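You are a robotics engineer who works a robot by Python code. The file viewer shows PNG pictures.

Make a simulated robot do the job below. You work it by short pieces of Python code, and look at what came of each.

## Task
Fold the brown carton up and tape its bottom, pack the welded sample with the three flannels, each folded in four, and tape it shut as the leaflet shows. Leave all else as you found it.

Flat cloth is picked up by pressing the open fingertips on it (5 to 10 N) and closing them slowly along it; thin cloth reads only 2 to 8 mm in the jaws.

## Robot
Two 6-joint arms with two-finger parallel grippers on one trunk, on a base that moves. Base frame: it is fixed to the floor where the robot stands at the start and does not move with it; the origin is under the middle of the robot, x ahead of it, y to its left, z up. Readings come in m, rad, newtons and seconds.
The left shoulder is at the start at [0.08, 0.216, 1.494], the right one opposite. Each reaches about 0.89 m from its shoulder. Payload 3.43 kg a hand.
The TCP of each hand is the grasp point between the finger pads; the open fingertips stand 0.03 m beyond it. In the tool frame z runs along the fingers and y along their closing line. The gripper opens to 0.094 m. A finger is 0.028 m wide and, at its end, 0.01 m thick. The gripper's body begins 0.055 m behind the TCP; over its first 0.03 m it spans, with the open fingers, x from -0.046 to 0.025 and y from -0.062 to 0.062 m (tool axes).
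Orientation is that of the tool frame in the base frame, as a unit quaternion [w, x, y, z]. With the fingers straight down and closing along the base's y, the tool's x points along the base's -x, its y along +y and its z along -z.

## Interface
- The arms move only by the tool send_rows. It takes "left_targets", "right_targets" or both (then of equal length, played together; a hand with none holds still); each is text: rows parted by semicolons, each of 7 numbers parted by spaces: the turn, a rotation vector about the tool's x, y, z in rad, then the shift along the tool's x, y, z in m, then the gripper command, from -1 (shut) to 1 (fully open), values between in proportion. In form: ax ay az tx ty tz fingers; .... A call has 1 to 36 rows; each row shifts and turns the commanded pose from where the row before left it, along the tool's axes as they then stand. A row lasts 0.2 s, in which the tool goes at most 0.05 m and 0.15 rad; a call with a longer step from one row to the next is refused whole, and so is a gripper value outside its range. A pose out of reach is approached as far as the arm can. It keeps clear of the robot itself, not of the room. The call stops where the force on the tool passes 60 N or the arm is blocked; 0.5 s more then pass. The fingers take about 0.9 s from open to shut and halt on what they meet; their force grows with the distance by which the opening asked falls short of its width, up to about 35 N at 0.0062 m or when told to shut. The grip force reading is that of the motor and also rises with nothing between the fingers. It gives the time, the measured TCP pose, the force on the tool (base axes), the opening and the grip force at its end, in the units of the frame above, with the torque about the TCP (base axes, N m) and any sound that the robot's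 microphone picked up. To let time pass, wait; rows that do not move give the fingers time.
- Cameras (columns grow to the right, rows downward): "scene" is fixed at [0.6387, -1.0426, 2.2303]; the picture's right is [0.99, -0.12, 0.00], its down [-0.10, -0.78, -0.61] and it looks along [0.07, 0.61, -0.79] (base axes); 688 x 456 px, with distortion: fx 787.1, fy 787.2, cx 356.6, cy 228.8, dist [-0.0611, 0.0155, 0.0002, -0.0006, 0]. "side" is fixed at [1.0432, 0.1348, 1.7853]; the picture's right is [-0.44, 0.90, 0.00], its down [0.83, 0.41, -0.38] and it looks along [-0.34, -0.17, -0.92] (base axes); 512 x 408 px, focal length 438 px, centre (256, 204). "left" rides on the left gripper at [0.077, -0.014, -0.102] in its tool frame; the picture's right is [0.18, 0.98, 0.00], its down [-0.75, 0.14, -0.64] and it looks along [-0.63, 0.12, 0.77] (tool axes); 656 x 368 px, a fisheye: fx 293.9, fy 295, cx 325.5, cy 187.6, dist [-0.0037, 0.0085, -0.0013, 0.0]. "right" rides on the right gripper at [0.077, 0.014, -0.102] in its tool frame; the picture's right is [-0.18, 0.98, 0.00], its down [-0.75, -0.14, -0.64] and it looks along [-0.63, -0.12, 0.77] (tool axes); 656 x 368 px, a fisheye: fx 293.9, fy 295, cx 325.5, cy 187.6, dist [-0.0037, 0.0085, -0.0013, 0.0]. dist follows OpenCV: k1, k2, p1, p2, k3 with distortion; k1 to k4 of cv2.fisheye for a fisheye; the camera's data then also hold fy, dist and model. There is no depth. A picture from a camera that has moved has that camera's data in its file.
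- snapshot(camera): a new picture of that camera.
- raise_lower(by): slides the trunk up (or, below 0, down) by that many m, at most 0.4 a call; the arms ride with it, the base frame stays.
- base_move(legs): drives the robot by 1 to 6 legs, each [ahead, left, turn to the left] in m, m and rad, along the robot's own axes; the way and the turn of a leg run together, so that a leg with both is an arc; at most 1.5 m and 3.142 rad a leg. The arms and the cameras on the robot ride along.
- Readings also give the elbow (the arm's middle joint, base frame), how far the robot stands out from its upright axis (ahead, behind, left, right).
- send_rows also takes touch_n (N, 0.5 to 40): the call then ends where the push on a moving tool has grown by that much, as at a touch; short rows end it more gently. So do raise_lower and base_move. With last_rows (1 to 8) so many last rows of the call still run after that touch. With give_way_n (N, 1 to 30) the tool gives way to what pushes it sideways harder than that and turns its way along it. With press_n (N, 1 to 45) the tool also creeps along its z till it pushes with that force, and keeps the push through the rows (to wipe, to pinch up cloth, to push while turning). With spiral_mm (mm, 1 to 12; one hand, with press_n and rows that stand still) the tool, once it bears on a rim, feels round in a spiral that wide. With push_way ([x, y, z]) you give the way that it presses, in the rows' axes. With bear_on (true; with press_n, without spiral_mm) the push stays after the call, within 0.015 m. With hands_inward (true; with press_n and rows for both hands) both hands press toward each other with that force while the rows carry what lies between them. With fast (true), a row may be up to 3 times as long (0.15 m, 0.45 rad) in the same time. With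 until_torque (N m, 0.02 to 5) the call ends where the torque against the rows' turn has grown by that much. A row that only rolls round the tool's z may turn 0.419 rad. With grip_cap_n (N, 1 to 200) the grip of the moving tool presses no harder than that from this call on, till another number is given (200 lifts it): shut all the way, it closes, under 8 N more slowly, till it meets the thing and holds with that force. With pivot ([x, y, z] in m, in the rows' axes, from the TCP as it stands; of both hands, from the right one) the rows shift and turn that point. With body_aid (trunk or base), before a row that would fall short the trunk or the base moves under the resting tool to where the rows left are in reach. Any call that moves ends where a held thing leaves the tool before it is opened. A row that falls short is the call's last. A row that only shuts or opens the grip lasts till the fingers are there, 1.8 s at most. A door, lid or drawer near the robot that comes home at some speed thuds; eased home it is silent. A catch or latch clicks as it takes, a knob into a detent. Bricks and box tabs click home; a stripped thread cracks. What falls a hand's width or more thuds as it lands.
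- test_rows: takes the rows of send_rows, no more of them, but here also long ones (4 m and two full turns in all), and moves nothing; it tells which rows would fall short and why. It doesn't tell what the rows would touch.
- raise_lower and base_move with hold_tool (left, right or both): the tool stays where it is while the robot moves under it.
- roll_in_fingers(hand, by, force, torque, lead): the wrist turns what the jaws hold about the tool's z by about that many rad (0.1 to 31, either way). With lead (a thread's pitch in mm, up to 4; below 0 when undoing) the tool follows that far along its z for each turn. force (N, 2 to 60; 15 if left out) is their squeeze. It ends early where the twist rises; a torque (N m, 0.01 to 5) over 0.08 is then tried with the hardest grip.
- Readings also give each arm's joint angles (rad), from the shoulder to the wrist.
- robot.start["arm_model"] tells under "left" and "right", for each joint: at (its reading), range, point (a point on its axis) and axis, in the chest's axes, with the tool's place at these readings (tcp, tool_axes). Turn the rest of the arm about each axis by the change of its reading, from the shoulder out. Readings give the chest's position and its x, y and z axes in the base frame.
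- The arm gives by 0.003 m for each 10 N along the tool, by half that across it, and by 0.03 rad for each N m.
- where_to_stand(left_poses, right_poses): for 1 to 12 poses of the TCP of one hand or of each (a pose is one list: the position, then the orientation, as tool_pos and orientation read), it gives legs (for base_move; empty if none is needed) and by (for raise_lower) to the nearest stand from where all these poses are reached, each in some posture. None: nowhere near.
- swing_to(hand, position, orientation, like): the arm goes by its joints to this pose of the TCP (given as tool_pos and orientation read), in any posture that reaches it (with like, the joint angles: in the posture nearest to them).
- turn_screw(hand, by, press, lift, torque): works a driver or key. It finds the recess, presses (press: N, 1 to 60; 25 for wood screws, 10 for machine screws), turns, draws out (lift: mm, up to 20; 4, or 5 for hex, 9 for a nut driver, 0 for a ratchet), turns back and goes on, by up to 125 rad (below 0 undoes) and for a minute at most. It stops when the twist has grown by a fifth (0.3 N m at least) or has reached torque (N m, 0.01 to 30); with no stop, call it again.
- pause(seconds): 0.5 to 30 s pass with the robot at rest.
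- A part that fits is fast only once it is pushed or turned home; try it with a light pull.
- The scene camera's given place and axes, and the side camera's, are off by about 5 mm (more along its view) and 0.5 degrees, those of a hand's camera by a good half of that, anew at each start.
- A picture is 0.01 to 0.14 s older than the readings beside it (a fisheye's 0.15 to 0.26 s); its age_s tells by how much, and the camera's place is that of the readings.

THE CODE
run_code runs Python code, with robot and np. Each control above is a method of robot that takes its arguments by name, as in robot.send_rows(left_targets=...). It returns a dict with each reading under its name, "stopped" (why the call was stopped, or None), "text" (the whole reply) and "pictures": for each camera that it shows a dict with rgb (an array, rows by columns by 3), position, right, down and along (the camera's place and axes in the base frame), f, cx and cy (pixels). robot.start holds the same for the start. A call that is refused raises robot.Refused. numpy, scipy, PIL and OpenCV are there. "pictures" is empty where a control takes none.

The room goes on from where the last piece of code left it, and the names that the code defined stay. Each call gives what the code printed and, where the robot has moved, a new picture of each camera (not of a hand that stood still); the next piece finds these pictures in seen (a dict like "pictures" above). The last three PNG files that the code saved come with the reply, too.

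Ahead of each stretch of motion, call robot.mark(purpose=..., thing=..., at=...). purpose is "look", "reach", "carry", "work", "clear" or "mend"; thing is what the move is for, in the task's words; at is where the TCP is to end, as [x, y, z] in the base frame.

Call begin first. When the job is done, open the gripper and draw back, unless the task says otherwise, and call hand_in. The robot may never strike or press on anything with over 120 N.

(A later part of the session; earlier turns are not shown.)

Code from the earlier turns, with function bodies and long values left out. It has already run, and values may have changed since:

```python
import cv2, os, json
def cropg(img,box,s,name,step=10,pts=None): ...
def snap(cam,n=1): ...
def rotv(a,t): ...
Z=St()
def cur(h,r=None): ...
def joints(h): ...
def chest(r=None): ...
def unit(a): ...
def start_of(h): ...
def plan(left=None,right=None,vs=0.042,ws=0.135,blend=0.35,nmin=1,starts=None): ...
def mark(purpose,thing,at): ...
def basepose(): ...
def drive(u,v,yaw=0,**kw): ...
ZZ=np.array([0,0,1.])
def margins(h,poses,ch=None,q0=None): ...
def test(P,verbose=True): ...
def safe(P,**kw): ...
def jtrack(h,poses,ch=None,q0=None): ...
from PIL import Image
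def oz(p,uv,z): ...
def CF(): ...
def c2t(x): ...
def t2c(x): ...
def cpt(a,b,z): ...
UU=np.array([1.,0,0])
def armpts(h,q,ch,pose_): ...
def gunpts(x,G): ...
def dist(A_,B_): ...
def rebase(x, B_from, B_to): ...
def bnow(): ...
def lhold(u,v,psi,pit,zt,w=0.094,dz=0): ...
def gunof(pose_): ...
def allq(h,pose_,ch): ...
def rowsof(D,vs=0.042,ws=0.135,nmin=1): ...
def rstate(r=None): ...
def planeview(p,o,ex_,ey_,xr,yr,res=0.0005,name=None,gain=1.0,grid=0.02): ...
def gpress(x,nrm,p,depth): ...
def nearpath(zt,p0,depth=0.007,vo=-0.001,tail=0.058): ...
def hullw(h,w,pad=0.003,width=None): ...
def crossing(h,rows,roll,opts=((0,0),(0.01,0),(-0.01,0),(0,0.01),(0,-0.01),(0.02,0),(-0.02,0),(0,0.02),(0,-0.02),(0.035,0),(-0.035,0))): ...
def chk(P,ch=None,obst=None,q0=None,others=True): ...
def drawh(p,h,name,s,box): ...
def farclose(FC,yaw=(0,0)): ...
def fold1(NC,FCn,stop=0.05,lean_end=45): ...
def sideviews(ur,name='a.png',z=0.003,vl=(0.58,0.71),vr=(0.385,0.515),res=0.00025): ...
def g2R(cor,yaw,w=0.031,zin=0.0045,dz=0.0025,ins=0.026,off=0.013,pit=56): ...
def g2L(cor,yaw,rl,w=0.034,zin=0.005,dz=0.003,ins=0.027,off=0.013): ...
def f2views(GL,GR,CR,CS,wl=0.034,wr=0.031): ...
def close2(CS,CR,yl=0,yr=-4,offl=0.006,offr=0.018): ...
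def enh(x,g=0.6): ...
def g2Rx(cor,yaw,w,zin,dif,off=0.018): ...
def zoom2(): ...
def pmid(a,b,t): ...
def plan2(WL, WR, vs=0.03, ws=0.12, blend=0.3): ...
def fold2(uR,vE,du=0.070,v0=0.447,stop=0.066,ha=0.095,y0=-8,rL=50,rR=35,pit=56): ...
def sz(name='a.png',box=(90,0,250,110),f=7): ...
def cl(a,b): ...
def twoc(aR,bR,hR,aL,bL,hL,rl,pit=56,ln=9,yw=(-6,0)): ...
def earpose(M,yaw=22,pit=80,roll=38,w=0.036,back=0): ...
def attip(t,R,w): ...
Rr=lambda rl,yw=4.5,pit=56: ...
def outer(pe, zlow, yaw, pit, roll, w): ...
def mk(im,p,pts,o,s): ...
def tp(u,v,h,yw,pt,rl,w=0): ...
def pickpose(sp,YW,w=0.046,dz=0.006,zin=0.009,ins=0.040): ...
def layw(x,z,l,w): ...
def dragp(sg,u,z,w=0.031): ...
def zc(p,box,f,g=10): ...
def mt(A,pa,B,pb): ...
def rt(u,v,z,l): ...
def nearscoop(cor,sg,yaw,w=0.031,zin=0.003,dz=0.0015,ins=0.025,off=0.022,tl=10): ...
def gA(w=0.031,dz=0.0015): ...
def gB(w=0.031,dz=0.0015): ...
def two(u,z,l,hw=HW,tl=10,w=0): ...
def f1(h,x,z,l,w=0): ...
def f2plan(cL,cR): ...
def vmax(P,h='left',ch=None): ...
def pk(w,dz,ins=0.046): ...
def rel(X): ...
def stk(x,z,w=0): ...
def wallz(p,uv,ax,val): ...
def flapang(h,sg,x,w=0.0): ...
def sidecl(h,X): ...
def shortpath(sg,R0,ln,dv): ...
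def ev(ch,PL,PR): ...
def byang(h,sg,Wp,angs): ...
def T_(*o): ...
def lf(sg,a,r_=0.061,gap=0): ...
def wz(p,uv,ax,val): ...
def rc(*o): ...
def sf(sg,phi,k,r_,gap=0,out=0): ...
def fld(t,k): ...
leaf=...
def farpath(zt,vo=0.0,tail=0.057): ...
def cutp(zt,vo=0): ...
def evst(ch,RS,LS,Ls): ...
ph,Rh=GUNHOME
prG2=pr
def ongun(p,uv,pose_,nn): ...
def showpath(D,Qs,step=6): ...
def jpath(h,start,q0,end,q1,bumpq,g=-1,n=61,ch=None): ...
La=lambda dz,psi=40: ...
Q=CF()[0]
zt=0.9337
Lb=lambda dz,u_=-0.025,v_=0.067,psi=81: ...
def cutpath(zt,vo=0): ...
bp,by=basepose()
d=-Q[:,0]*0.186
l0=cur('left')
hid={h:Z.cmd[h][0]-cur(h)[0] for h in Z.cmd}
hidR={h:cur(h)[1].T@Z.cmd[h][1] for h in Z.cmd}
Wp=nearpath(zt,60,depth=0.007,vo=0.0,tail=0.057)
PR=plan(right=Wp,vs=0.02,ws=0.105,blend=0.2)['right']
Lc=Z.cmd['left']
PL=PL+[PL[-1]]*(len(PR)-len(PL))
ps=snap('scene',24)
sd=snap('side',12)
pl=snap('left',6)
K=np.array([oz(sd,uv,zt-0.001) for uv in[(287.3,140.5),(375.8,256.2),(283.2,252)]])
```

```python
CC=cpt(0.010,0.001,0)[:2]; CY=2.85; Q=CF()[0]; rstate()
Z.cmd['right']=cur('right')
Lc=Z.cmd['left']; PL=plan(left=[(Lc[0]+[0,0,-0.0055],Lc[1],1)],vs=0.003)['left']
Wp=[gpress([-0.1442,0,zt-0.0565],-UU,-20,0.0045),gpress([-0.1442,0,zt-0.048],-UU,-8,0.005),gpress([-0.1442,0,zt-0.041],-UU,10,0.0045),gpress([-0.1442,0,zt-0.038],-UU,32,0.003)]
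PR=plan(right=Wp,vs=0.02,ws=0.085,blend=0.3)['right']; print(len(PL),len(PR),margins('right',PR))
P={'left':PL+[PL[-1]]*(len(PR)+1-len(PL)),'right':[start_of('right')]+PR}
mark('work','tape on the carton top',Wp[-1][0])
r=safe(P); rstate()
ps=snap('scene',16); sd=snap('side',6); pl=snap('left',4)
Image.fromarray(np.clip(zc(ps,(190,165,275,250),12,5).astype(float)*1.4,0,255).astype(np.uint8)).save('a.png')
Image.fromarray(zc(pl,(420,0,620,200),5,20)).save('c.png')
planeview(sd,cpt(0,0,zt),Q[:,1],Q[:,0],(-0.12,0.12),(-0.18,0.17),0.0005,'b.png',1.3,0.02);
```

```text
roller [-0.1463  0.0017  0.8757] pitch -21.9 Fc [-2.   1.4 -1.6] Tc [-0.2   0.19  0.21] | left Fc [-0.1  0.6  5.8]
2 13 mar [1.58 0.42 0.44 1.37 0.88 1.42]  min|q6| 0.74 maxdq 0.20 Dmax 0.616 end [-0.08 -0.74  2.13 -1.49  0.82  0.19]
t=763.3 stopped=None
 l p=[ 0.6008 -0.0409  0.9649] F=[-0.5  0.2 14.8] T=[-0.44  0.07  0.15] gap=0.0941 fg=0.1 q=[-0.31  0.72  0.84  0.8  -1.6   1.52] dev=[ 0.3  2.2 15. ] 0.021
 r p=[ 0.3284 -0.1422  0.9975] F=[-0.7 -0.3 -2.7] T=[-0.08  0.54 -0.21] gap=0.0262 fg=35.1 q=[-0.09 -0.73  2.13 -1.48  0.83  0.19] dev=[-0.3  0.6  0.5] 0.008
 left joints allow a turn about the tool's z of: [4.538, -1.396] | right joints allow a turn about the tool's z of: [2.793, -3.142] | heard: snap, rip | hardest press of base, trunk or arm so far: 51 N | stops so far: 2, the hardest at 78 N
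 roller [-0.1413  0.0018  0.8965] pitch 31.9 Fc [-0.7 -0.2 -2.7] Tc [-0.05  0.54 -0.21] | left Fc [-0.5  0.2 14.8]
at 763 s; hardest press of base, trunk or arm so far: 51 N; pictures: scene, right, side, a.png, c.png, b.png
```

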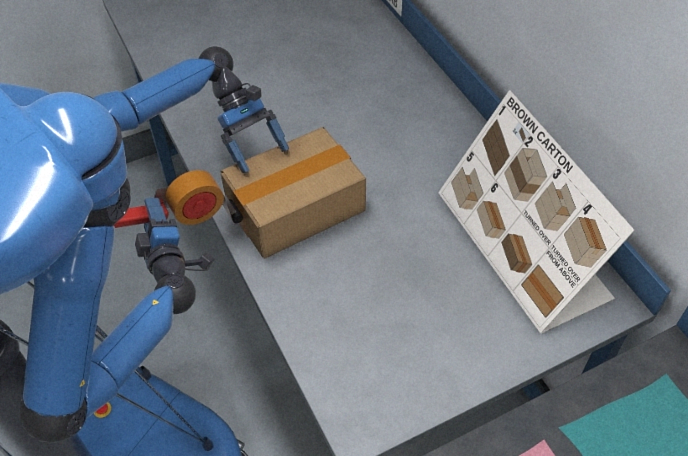

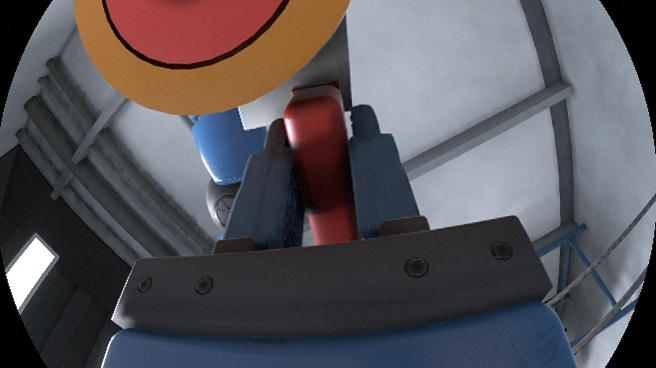

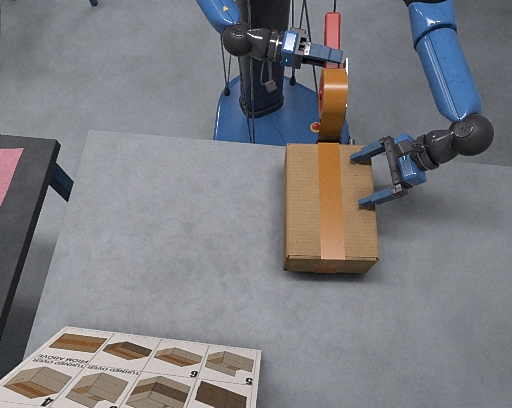

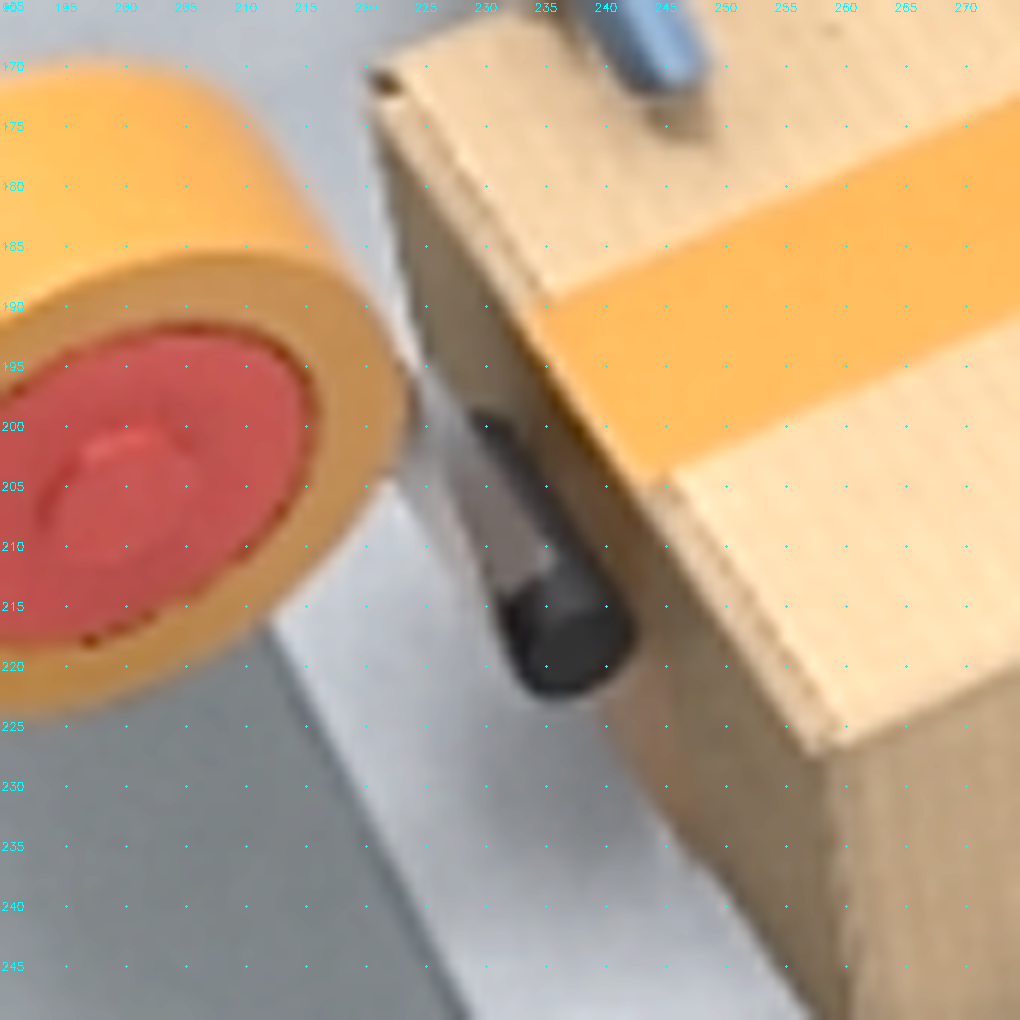

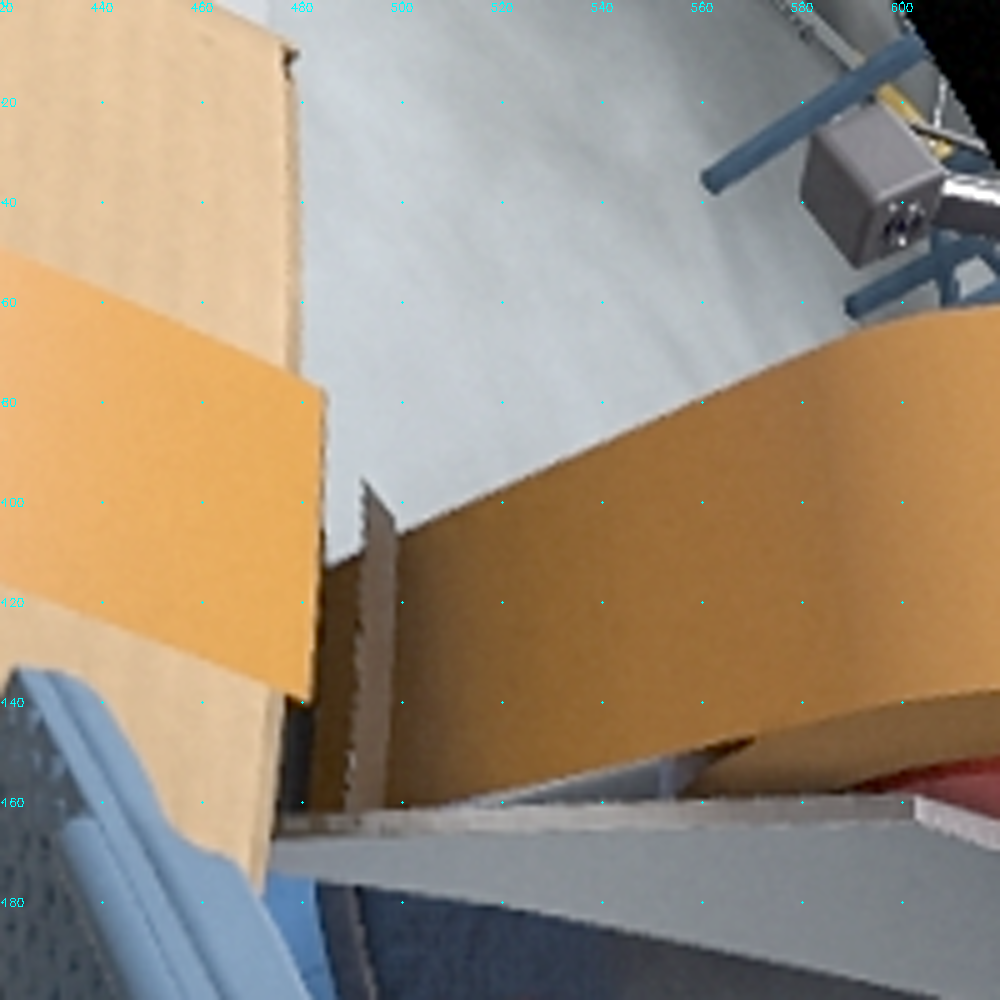

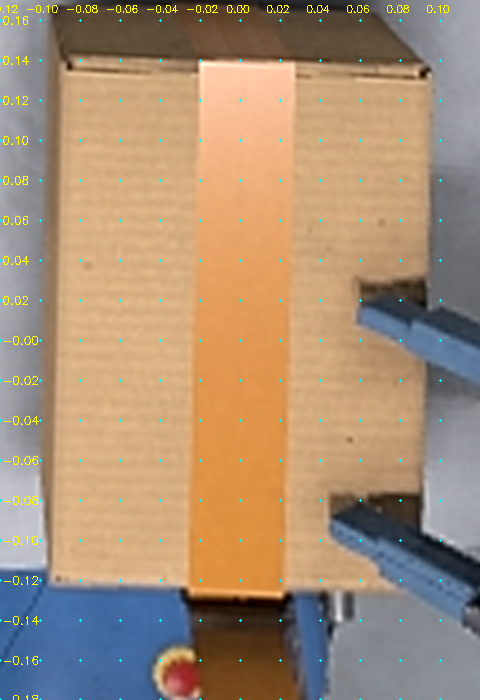

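```python
CC=cpt(0.0065,0.001,0)[:2]; CY=3.9; Q=CF()[0]; rstate()
Lc=Z.cmd['left']; PL=plan(left=[(Lc[0]+[0,0,-0.002],Lc[1],1)],vs=0.003)['left']
Wp=[gpress([-0.1442,0,zt-0.037],-UU,48,-0.003),gpress([-0.1442,0,zt-0.036],-UU,62,-0.002),gpress([-0.1442,0,zt-0.036],-UU,67,0.002)]
PR=plan(right=Wp,vs=0.02,ws=0.08,blend=0.3)['right']; print(len(PL),len(PR),margins('right',PR))
P={'left':PL+[PL[-1]]*(len(PR)-len(PL)),'right':PR}
print('gun to left hand',min(dist(gunpts(*gunof(w)),hullw('left',PL[-1])) for w in PR))
mark('work','tape on the carton top',Wp[-1][0])
r=safe(P); rstate()
ps=snap('scene',16); sd=snap('side',6); pl=snap('left',4)
Image.fromarray(np.clip(zc(ps,(190,155,275,240),12,5).astype(float)*1.4,0,255).astype(np.uint8)).save('a.png')
Image.fromarray(zc(pl,(400,0,600,200),5,20)).save('c.png')
planeview(sd,cpt(0,0,zt),Q[:,1],Q[:,0],(-0.12,0.12),(-0.18,0.17),0.0005,'b.png',1.3,0.02);
```

```text
roller [-0.1478  0.0035  0.8965] pitch 31.9 Fc [-0.8 -0.2 -2.7] Tc [-0.04  0.54 -0.21] | left Fc [-0.5  0.2 14.8]
1 10 mar [1.61 0.42 0.25 1.05 0.7  1.67]  min|q6| 0.85 maxdq 0.15 Dmax 0.392 end [ 0.26 -0.44  2.3  -1.81  1.3   1.33]
gun to left hand 0.037341153183569904
t=765.7 stopped=None
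 l p=[ 0.6002 -0.0409  0.9648] F=[-0.6  0.2 18.2] T=[-0.45  0.18  0.2 ] gap=0.0941 fg=0.0 q=[-0.31  0.73  0.83  0.81 -1.6   1.52] dev=[-0.3  2.2 16.9] 0.024
 r p=[ 0.4188 -0.1421  1.0811] F=[-8.9  0.7 -1.3] T=[-0.36  1.19 -0.46] gap=0.0262 fg=34.9 q=[ 0.26 -0.45  2.31 -1.81  1.31  1.34] dev=[-4.5 -0.9  2.9] 0.008
 left joints allow a turn about the tool's z of: [4.363, -1.396] | right joints allow a turn about the tool's z of: [1.571, -4.189] | heard: snap | hardest press of base, trunk or arm so far: 51 N | stops so far: 2, the hardest at 78 N
 roller [-0.1475  0.0007  0.9004] pitch 67.2 Fc [-8.8  1.3 -1.3] Tc [-0.28  1.21 -0.46] | left Fc [-0.5  0.2 18.2]
at 766 s; hardest press of base, trunk or arm so far: 51 N; pictures: scene, right, side, a.png, c.png, b.png
```

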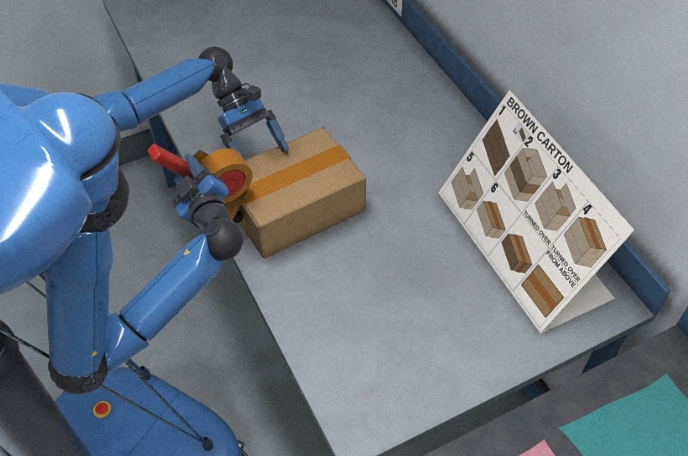

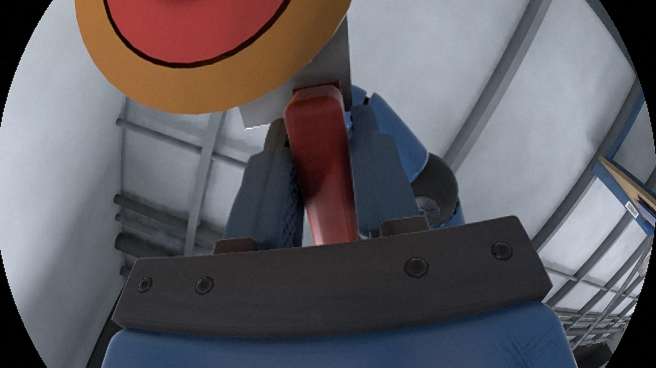

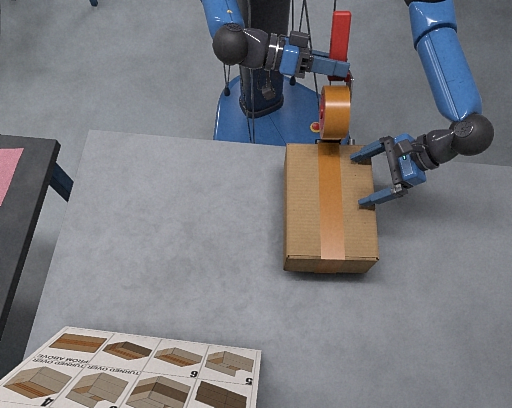

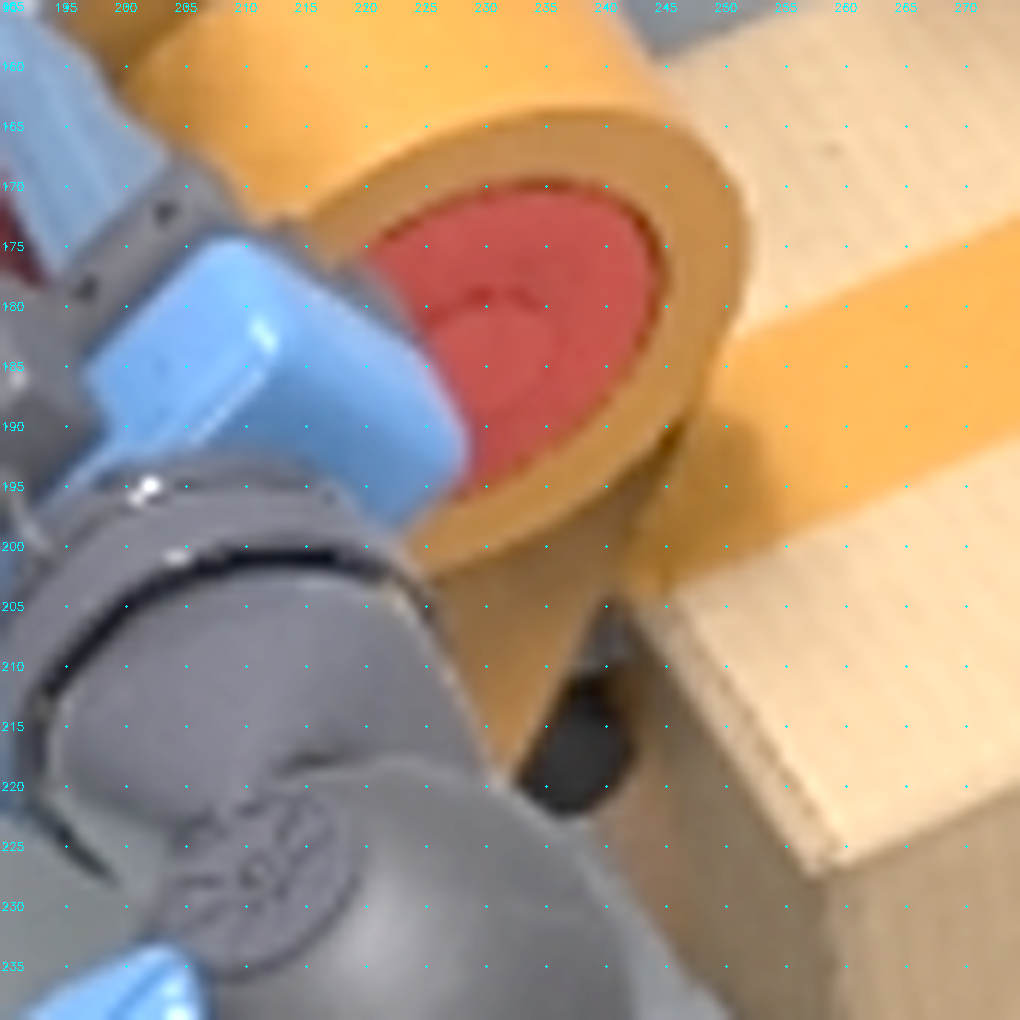

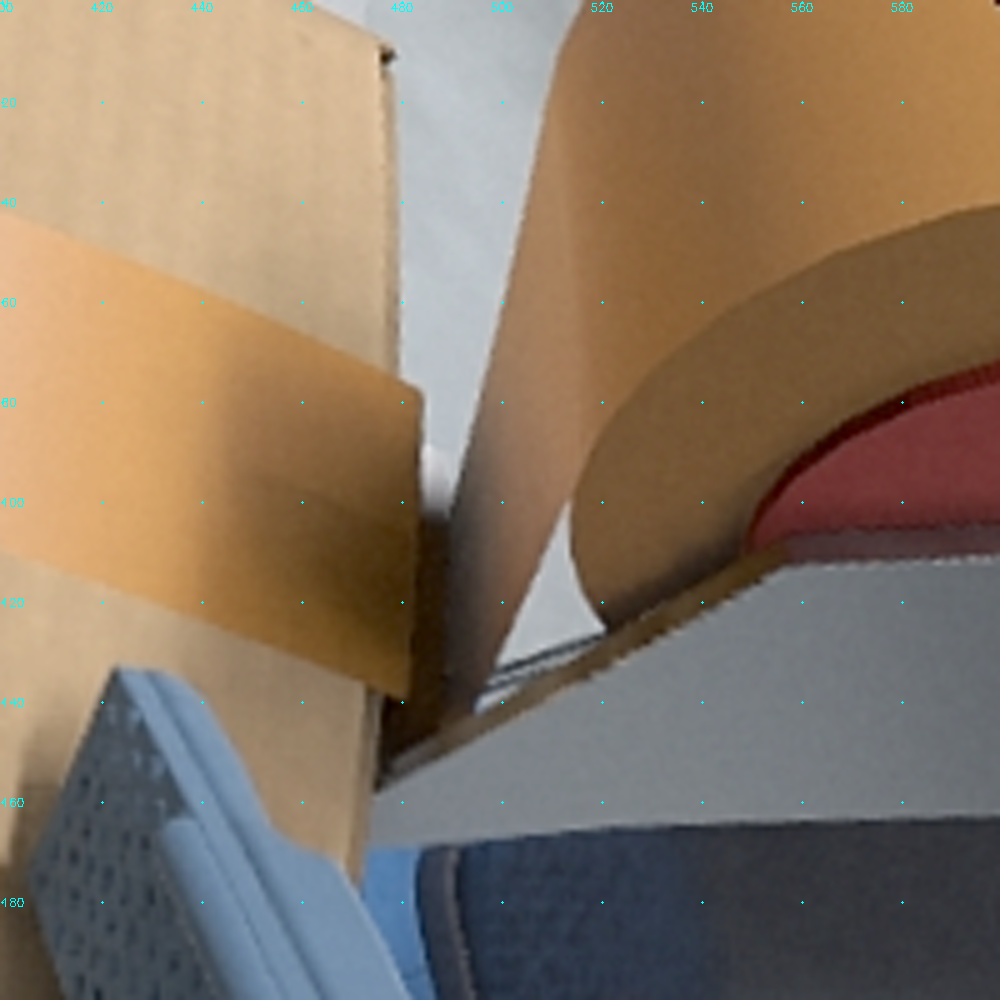

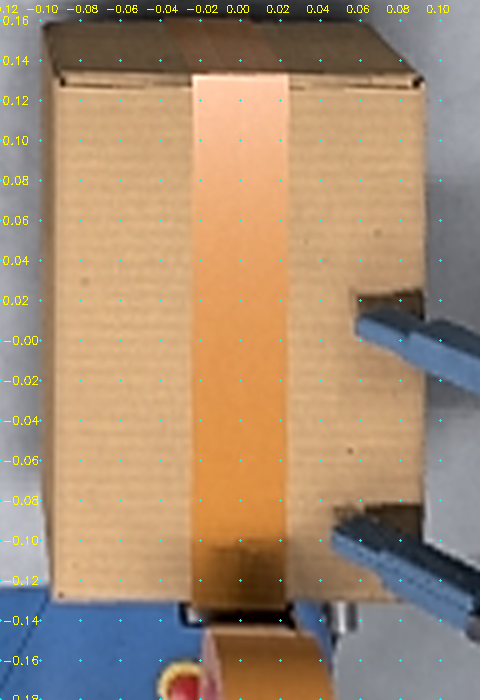

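```python
B0=bnow(); BF=np.array([0.226,-0.062,37.5]); print(B0)
cart=np.array([np.r_[cpt(a,b,z),0] for a in np.linspace(-.133,.133,19) for b in np.linspace(-.093,.093,11) for z in(0.935,0.90,0.86)])
armd=unit(np.array([0.5,0.27,0]))
HOV=(ph+[0.008,0.003,0.185],rotv(np.cross(ZZ,armd),-np.radians(10))@Rh,-1); END=rebase(HOV,BF,B0); q1=[q for q in allq('right',END,chest())[0] if q[4]<0][0]; print(END[0].round(3),q1.round(2))
p0,R0=start_of('right')[:2]
O1=(p0-Q[:,0]*0.02+[0,0,0.006],R0,-1); O2=(p0-Q[:,0]*0.014+[0,0.002,0.065],R0,-1); O3=(p0+Q[:,0]*0.02+[0,-0.003,0.09],R0,-1)
pl0,Rl0=start_of('left')[:2]
LV=c2t(lhold(-0.265,0.105,78,42,zt,dz=0.05)); Wl=[(pl0+[0,0.004,0.04],Rl0,1),c2t(lhold(-0.13,0.125,80,44,zt,dz=0.05)),LV]
P=plan(Wl,[O1,O2,O3],vs=0.032); chk(P,chest(),cart)
print('gun-left',[round(float(dist(gunpts(*gunof(a)),hullw('left',b))),3) for a,b in zip(P['right'],P['left'])])
print('roller',[t2c((gunof(a)[0],np.eye(3)))[0].round(3).tolist() for a in P['right']])
q0=jtrack('right',P['right'])[-1]
LA=np.vstack([armpts('left',jtrack('left',P['left'])[-1],chest(),LV),hullw('left',LV)])
D,Qs=jpath('right',O3,q0,END,q1,[0,0,0.1,0,0,0]); showpath(D,Qs); print(len(rowsof(D)),min(dist(np.vstack([gunpts(*gunof(d)),hullw('right',d)]),leaf) for d in D))
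test(P)
```

```text
[ 0.0488 -0.2587 31.6013]
[ 0.76  -0.149  1.044] [ 0.17  0.63  1.43  0.18 -1.83  1.93]
left mar [ 1.55  1.23  0.59  1.92 -0.01  1.17]  min|q6| 1.58 maxdq 0.19 Dmax 0.654 end [-0.09  0.08  1.98  0.94 -2.02  1.83] | carton 0.002@0 mast 0.087 lowest 0.1076
right mar [1.58 0.66 0.07 0.99 0.58 1.33]  min|q6| 1.29 maxdq 0.05 Dmax 0.344 end [ 0.29 -0.27  2.49 -1.86  1.43  1.67] | carton 0.093@0 mast 0.025 lowest 0.1616
arms 0.100@8 of 11 (end 0.112)
gun-left [0.037, 0.036, 0.036, 0.04, 0.052, 0.062, 0.07, 0.074, 0.077, 0.087, 0.094]
roller [[-0.147, -0.0, 0.899], [-0.156, 0.0, 0.902], [-0.161, 0.0, 0.912], [-0.16, 0.001, 0.925], [-0.159, 0.001, 0.938], [-0.157, 0.002, 0.95], [-0.153, 0.001, 0.962], [-0.144, 0.0, 0.972], [-0.134, -0.001, 0.979], [-0.126, -0.002, 0.985], [-0.122, -0.003, 0.988]]
[ 0.443 -0.143  1.168] [ 0.29 -0.27  2.49 -1.86  1.43  1.67] low 0.960 umax 0.58 carton 0.163 0.025 left 0.094
[ 0.496 -0.137  1.242] [ 0.28 -0.18  2.41 -1.66  1.1   1.7 ] low 1.046 umax 0.63 carton 0.183 0.111 left 0.127
[ 0.553 -0.157  1.304] [ 0.27 -0.09  2.34 -1.46  0.78  1.72] low 1.133 umax 0.69 carton 0.223 0.198 left 0.195
[ 0.619 -0.193  1.341] [ 0.25 -0.    2.25 -1.25  0.45  1.75] low 1.205 umax 0.75 carton 0.213 0.270 left 0.254
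[ 0.69  -0.23   1.346] [ 0.24  0.09  2.16 -1.05  0.13  1.77] low 1.245 umax 0.81 carton 0.200 0.310 left 0.260
[ 0.759 -0.256  1.316] [ 0.23  0.18  2.06 -0.84 -0.2   1.8 ] low 1.211 umax 0.86 carton 0.186 0.279 left 0.249
[ 0.816 -0.262  1.259] [ 0.22  0.27  1.95 -0.64 -0.53  1.83] low 1.154 umax 0.89 carton 0.176 0.229 left 0.241
[ 0.848 -0.246  1.187] [ 0.2   0.36  1.83 -0.44 -0.85  1.85] low 1.085 umax 0.92 carton 0.168 0.165 left 0.236
[ 0.847 -0.215  1.117] [ 0.19  0.45  1.7  -0.23 -1.18  1.88] low 1.024 umax 0.92 carton 0.158 0.099 left 0.234
[ 0.815 -0.178  1.065] [ 0.18  0.54  1.57 -0.03 -1.5   1.9 ] low 0.990 umax 0.88 carton 0.106 0.055 left 0.236
[ 0.76  -0.149  1.044] [ 0.17  0.63  1.43  0.18 -1.83  1.93] low 0.989 umax 0.82 carton 0.074 0.054 left 0.232
32 0.1872877877426001
TEST: left hand would fall short: row 10 (row 10: joint 5 at its end (1 is at the shoulder); short by 0.012 m and 0.0 rad; the last pose is in reach with the trunk moved by 0.05 m; with body_aid the robot looks for a place from which the rows are in reach)
at 766 s; hardest press of base, trunk or arm so far: 51 N; pictures: scene, side
```

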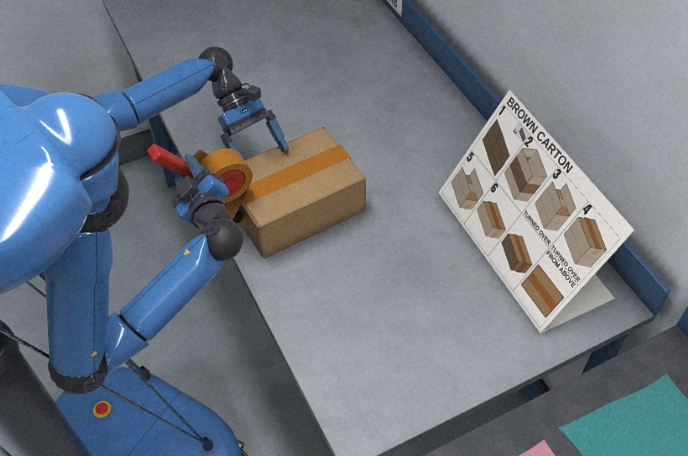

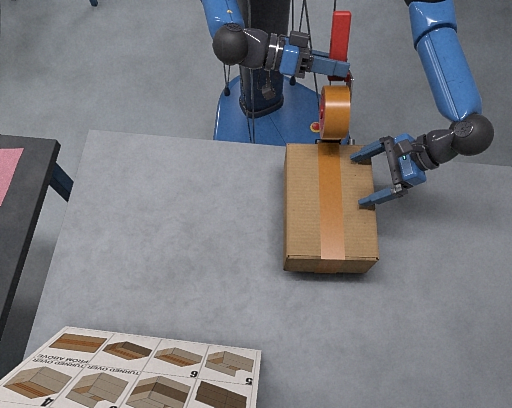

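```python
Z.cmd['left']=(Z.cmd['left'][0]-hid['left'],Z.cmd['left'][1]@hidR['left'].T)
pl0,Rl0=start_of('left')[:2]
LV=c2t(lhold(-0.25,0.11,60,36,zt,dz=0.045)); Wl=[(pl0+[0,0.004,0.035],Rl0,1),c2t(lhold(-0.13,0.13,72,41,zt,dz=0.05)),LV]
O3=(p0+Q[:,0]*0.03+[0,-0.003,0.088],R0,-1)
P=plan(Wl,[O1,O2,O3],vs=0.034); chk(P,chest(),cart)
print('gun-left',min(round(float(dist(gunpts(*gunof(a)),hullw('left',b))),3) for a,b in zip(P['right'],P['left'])))
mark('carry','tape gun',O3[0])
r=safe(P); rstate()
pl=snap('left',8); sd=snap('side',6); ps=snap('scene',10)
Image.fromarray(cv2.resize(np.clip(pl['rgb'].astype(float)*1.3,0,255).astype(np.uint8),None,fx=2,fy=2,interpolation=cv2.INTER_CUBIC)).save('a.png')
planeview(pl,cpt(-0.1325,0,zt),-Q[:,1],ZZ,(-0.11,0.11),(-0.13,0.02),0.00025,'b.png',1.8,0.02)
planeview(sd,cpt(0,0,zt),Q[:,1],Q[:,0],(-0.12,0.12),(-0.18,0.17),0.0005,'c.png',1.3,0.02);
```

```text
left mar [1.55 1.11 0.53 1.9  0.19 1.04]  min|q6| 1.61 maxdq 0.21 Dmax 0.650 end [-0.03 -0.05  2.04  0.96 -1.76  1.96] | carton 0.000@0 mast 0.071 lowest 0.1160
right mar [1.57 0.67 0.08 0.99 0.57 1.34]  min|q6| 1.29 maxdq 0.06 Dmax 0.344 end [ 0.3  -0.25  2.46 -1.86  1.44  1.67] | carton 0.093@0 mast 0.025 lowest 0.1601
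arms 0.116@7 of 10 (end 0.133)
gun-left 0.035
t=768.2 stopped=None
 l p=[ 0.3809 -0.0087  1.0072] F=[-0.6 -0.5  0.4] T=[-0.07  0.07  0.17] gap=0.0941 fg=0.0 q=[-0.03 -0.05  2.05  0.96 -1.76  1.96] dev=[ 1.3  0.7 -0.5] 0.003
 r p=[ 0.4517 -0.1423  1.1675] F=[-2.5  0.9 -4.9] T=[ 0.15  0.3  -0.36] gap=0.0262 fg=34.5 q=[ 0.3  -0.26  2.48 -1.85  1.43  1.64] dev=[-1.6 -0.2  1.3] 0.021
 left joints allow a turn about the tool's z of: [4.887, -1.047] | right joints allow a turn about the tool's z of: [1.222, -4.538] | hardest press of base, trunk or arm so far: 51 N | stops so far: 2, the hardest at 78 N
 roller [-0.1106 -0.0013  0.9887] pitch 65.9 Fc [-2.5  1.1 -4.9] Tc [ 0.17  0.28 -0.36] | left Fc [-0.7 -0.5  0.4]
at 768 s; hardest press of base, trunk or arm so far: 51 N; pictures: scene, right, left, side, a.png, b.png, c.png
```

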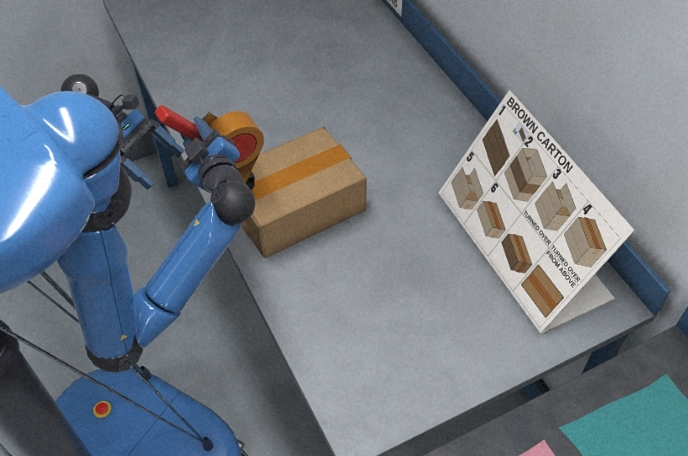

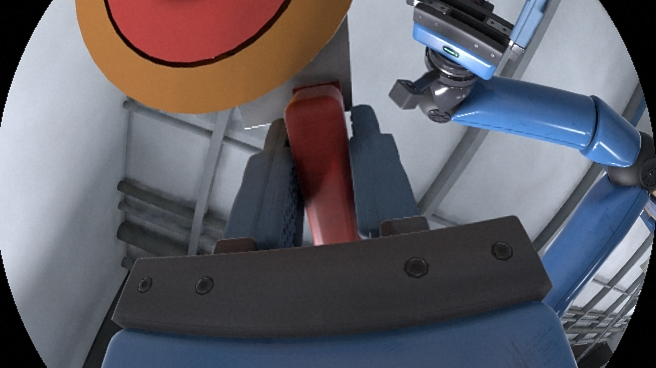

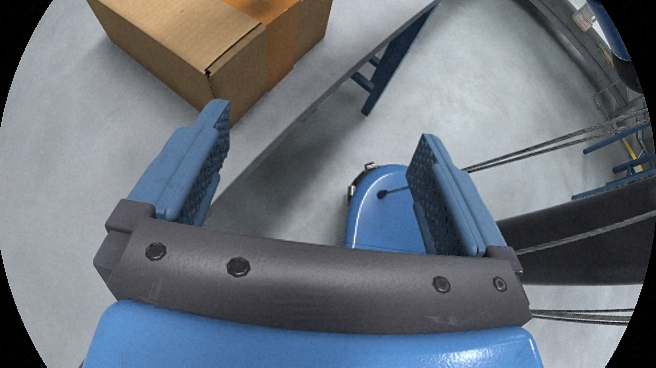

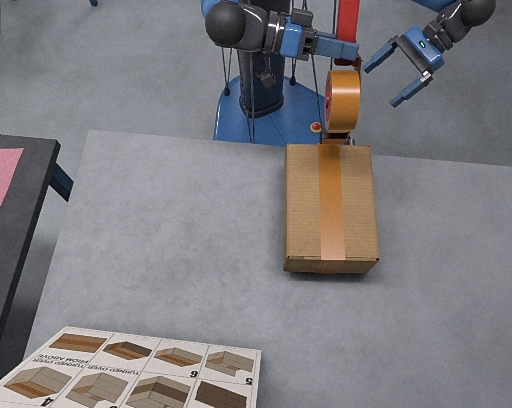

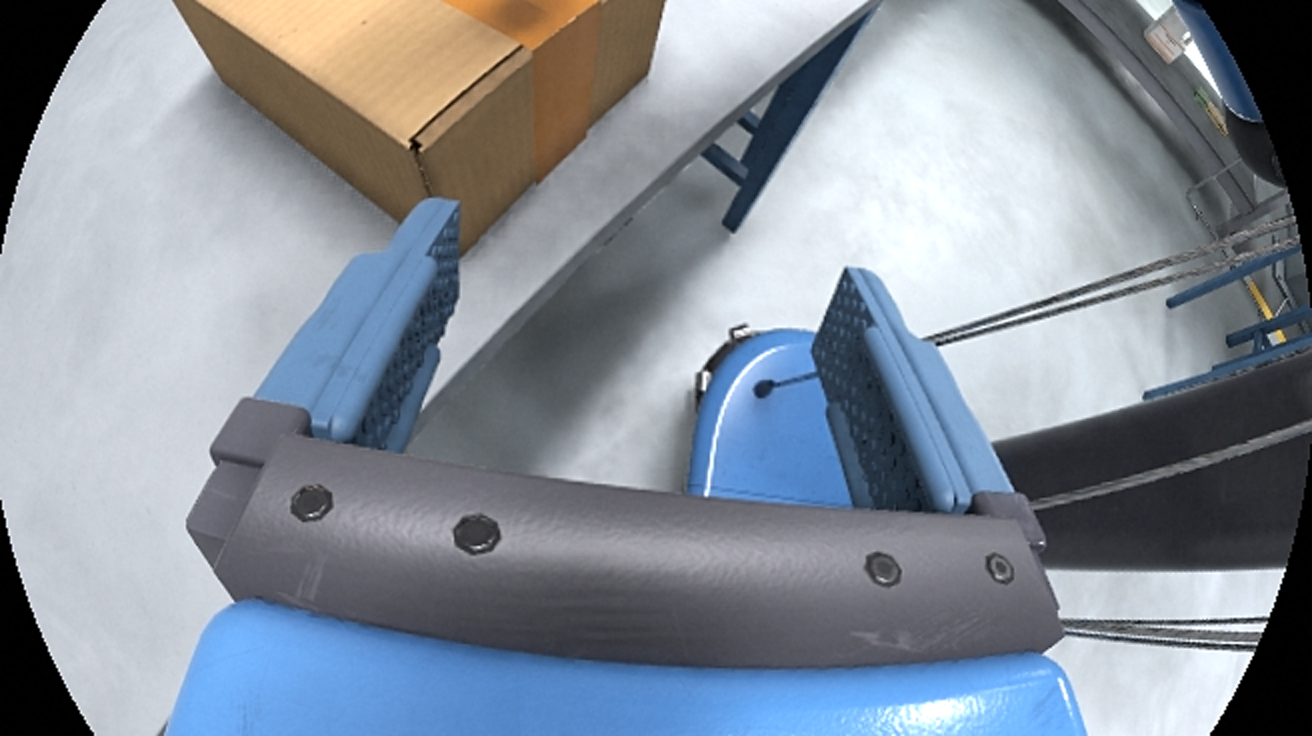

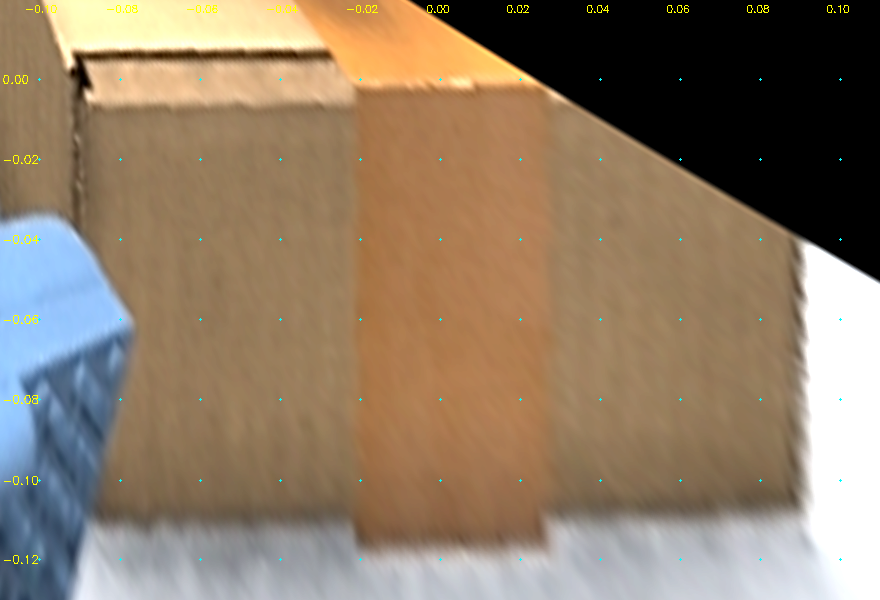

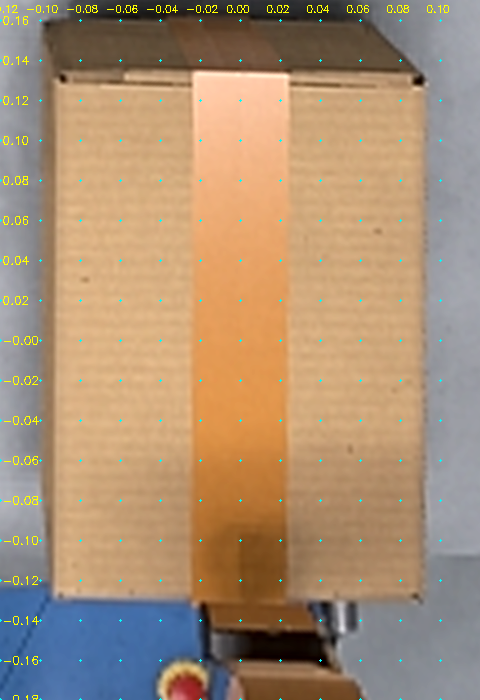

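```python
st=start_of('right'); q0=jtrack('right',[st])[0]
LA=np.vstack([armpts('left',joints('left'),chest(),cur('left')),hullw('left',cur('left')+(1,))])
D,Qs=jpath('right',st,q0,END,q1,[0,-0.04,-0.12,0,0,0]); showpath(D,Qs)
rows=rowsof(D); print(len(rows),margins('right',rows))
good=crossing('right',rows,-2.5,opts=((0,0),(0,0.006),(0,-0.006),(0,0.012),(0,-0.012),(0,0.018),(0,-0.018),(0,0.025),(0.01,0),(-0.01,0)))
pr=snap('right',4)
Image.fromarray(np.vstack([prG2['rgb'][:260,60:420],np.clip(pr['rgb'][:260,60:420]*1.5,0,255).astype(np.uint8)])).resize((1080,1560)).save('a.png')
```

```text
[ 0.453 -0.142  1.166] [ 0.3  -0.26  2.47 -1.86  1.44  1.67] low 0.958 umax 0.59 carton 0.158 0.023 left 0.113
[ 0.516 -0.134  1.211] [ 0.29 -0.18  2.33 -1.65  1.11  1.69] low 1.008 umax 0.65 carton 0.154 0.073 left 0.124
[ 0.589 -0.149  1.243] [ 0.27 -0.1   2.19 -1.45  0.78  1.72] low 1.059 umax 0.71 carton 0.167 0.124 left 0.183
[ 0.668 -0.18   1.25 ] [ 0.26 -0.02  2.06 -1.25  0.46  1.74] low 1.095 umax 0.78 carton 0.171 0.160 left 0.252
[ 0.743 -0.216  1.231] [ 0.25  0.06  1.94 -1.04  0.13  1.77] low 1.109 umax 0.84 carton 0.156 0.174 left 0.246
[ 0.803 -0.244  1.188] [ 0.23  0.15  1.83 -0.84 -0.2   1.8 ] low 1.064 umax 0.88 carton 0.147 0.141 left 0.242
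[ 0.841 -0.255  1.134] [ 0.22  0.24  1.73 -0.64 -0.52  1.82] low 1.014 umax 0.91 carton 0.141 0.105 left 0.239
[ 0.854 -0.246  1.081] [ 0.21  0.33  1.64 -0.43 -0.85  1.85] low 0.972 umax 0.92 carton 0.107 0.065 left 0.230
[ 0.842 -0.218  1.043] [ 0.19  0.43  1.57 -0.23 -1.18  1.88] low 0.950 umax 0.91 carton 0.096 0.027 left 0.225
[ 0.808 -0.181  1.03 ] [ 0.18  0.53  1.5  -0.03 -1.5   1.9 ] low 0.956 umax 0.87 carton 0.070 0.021 left 0.225
[ 0.76  -0.149  1.044] [ 0.17  0.63  1.43  0.18 -1.83  1.93] low 0.989 umax 0.82 carton 0.074 0.054 left 0.224
31 mar [1.57 0.9  0.11 1.03 0.17 0.82]  min|q6| 0.02 maxdq 0.49 Dmax 0.559 end [ 0.17  0.62  1.45  0.18 -1.84  1.93]
0 0 every row is in reach
0 0.006 every row is in reach
0 -0.006 right hand would fall short: row 15 (row 15: the arm can't take that pose from this posture; short by 0.025 m 
0 0.012 right hand would fall short: row 15 (row 15: the arm can't take that pose from this posture; short by 0.016 m 
0 -0.012 right hand would fall short: row 14, 15, 16, 17, 18, 19, 20, 21, 22, 23, 24, 25, 26, 27, 28, 29, 30, 31, 32 (r
0 0.018 right hand would fall short: row 15, 16, 17, 18, 19, 20, 21, 22, 23, 24, 25, 26, 27, 28, 29, 30, 31, 32 (row 1
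0 -0.018 right hand would fall short: row 14, 15, 16, 17, 18, 19, 20, 21, 22, 23, 24, 25, 26, 27, 28, 29, 30, 31, 32 (r
0 0.025 right hand would fall short: row 15, 16, 17, 18, 19, 20, 21, 22, 23, 24, 25, 26, 27, 28, 29, 30, 31, 32 (row 1
0.01 0 every row is in reach
-0.01 0 every row is in reach
at 768 s; hardest press of base, trunk or arm so far: 51 N; pictures: scene, side, a.png
```

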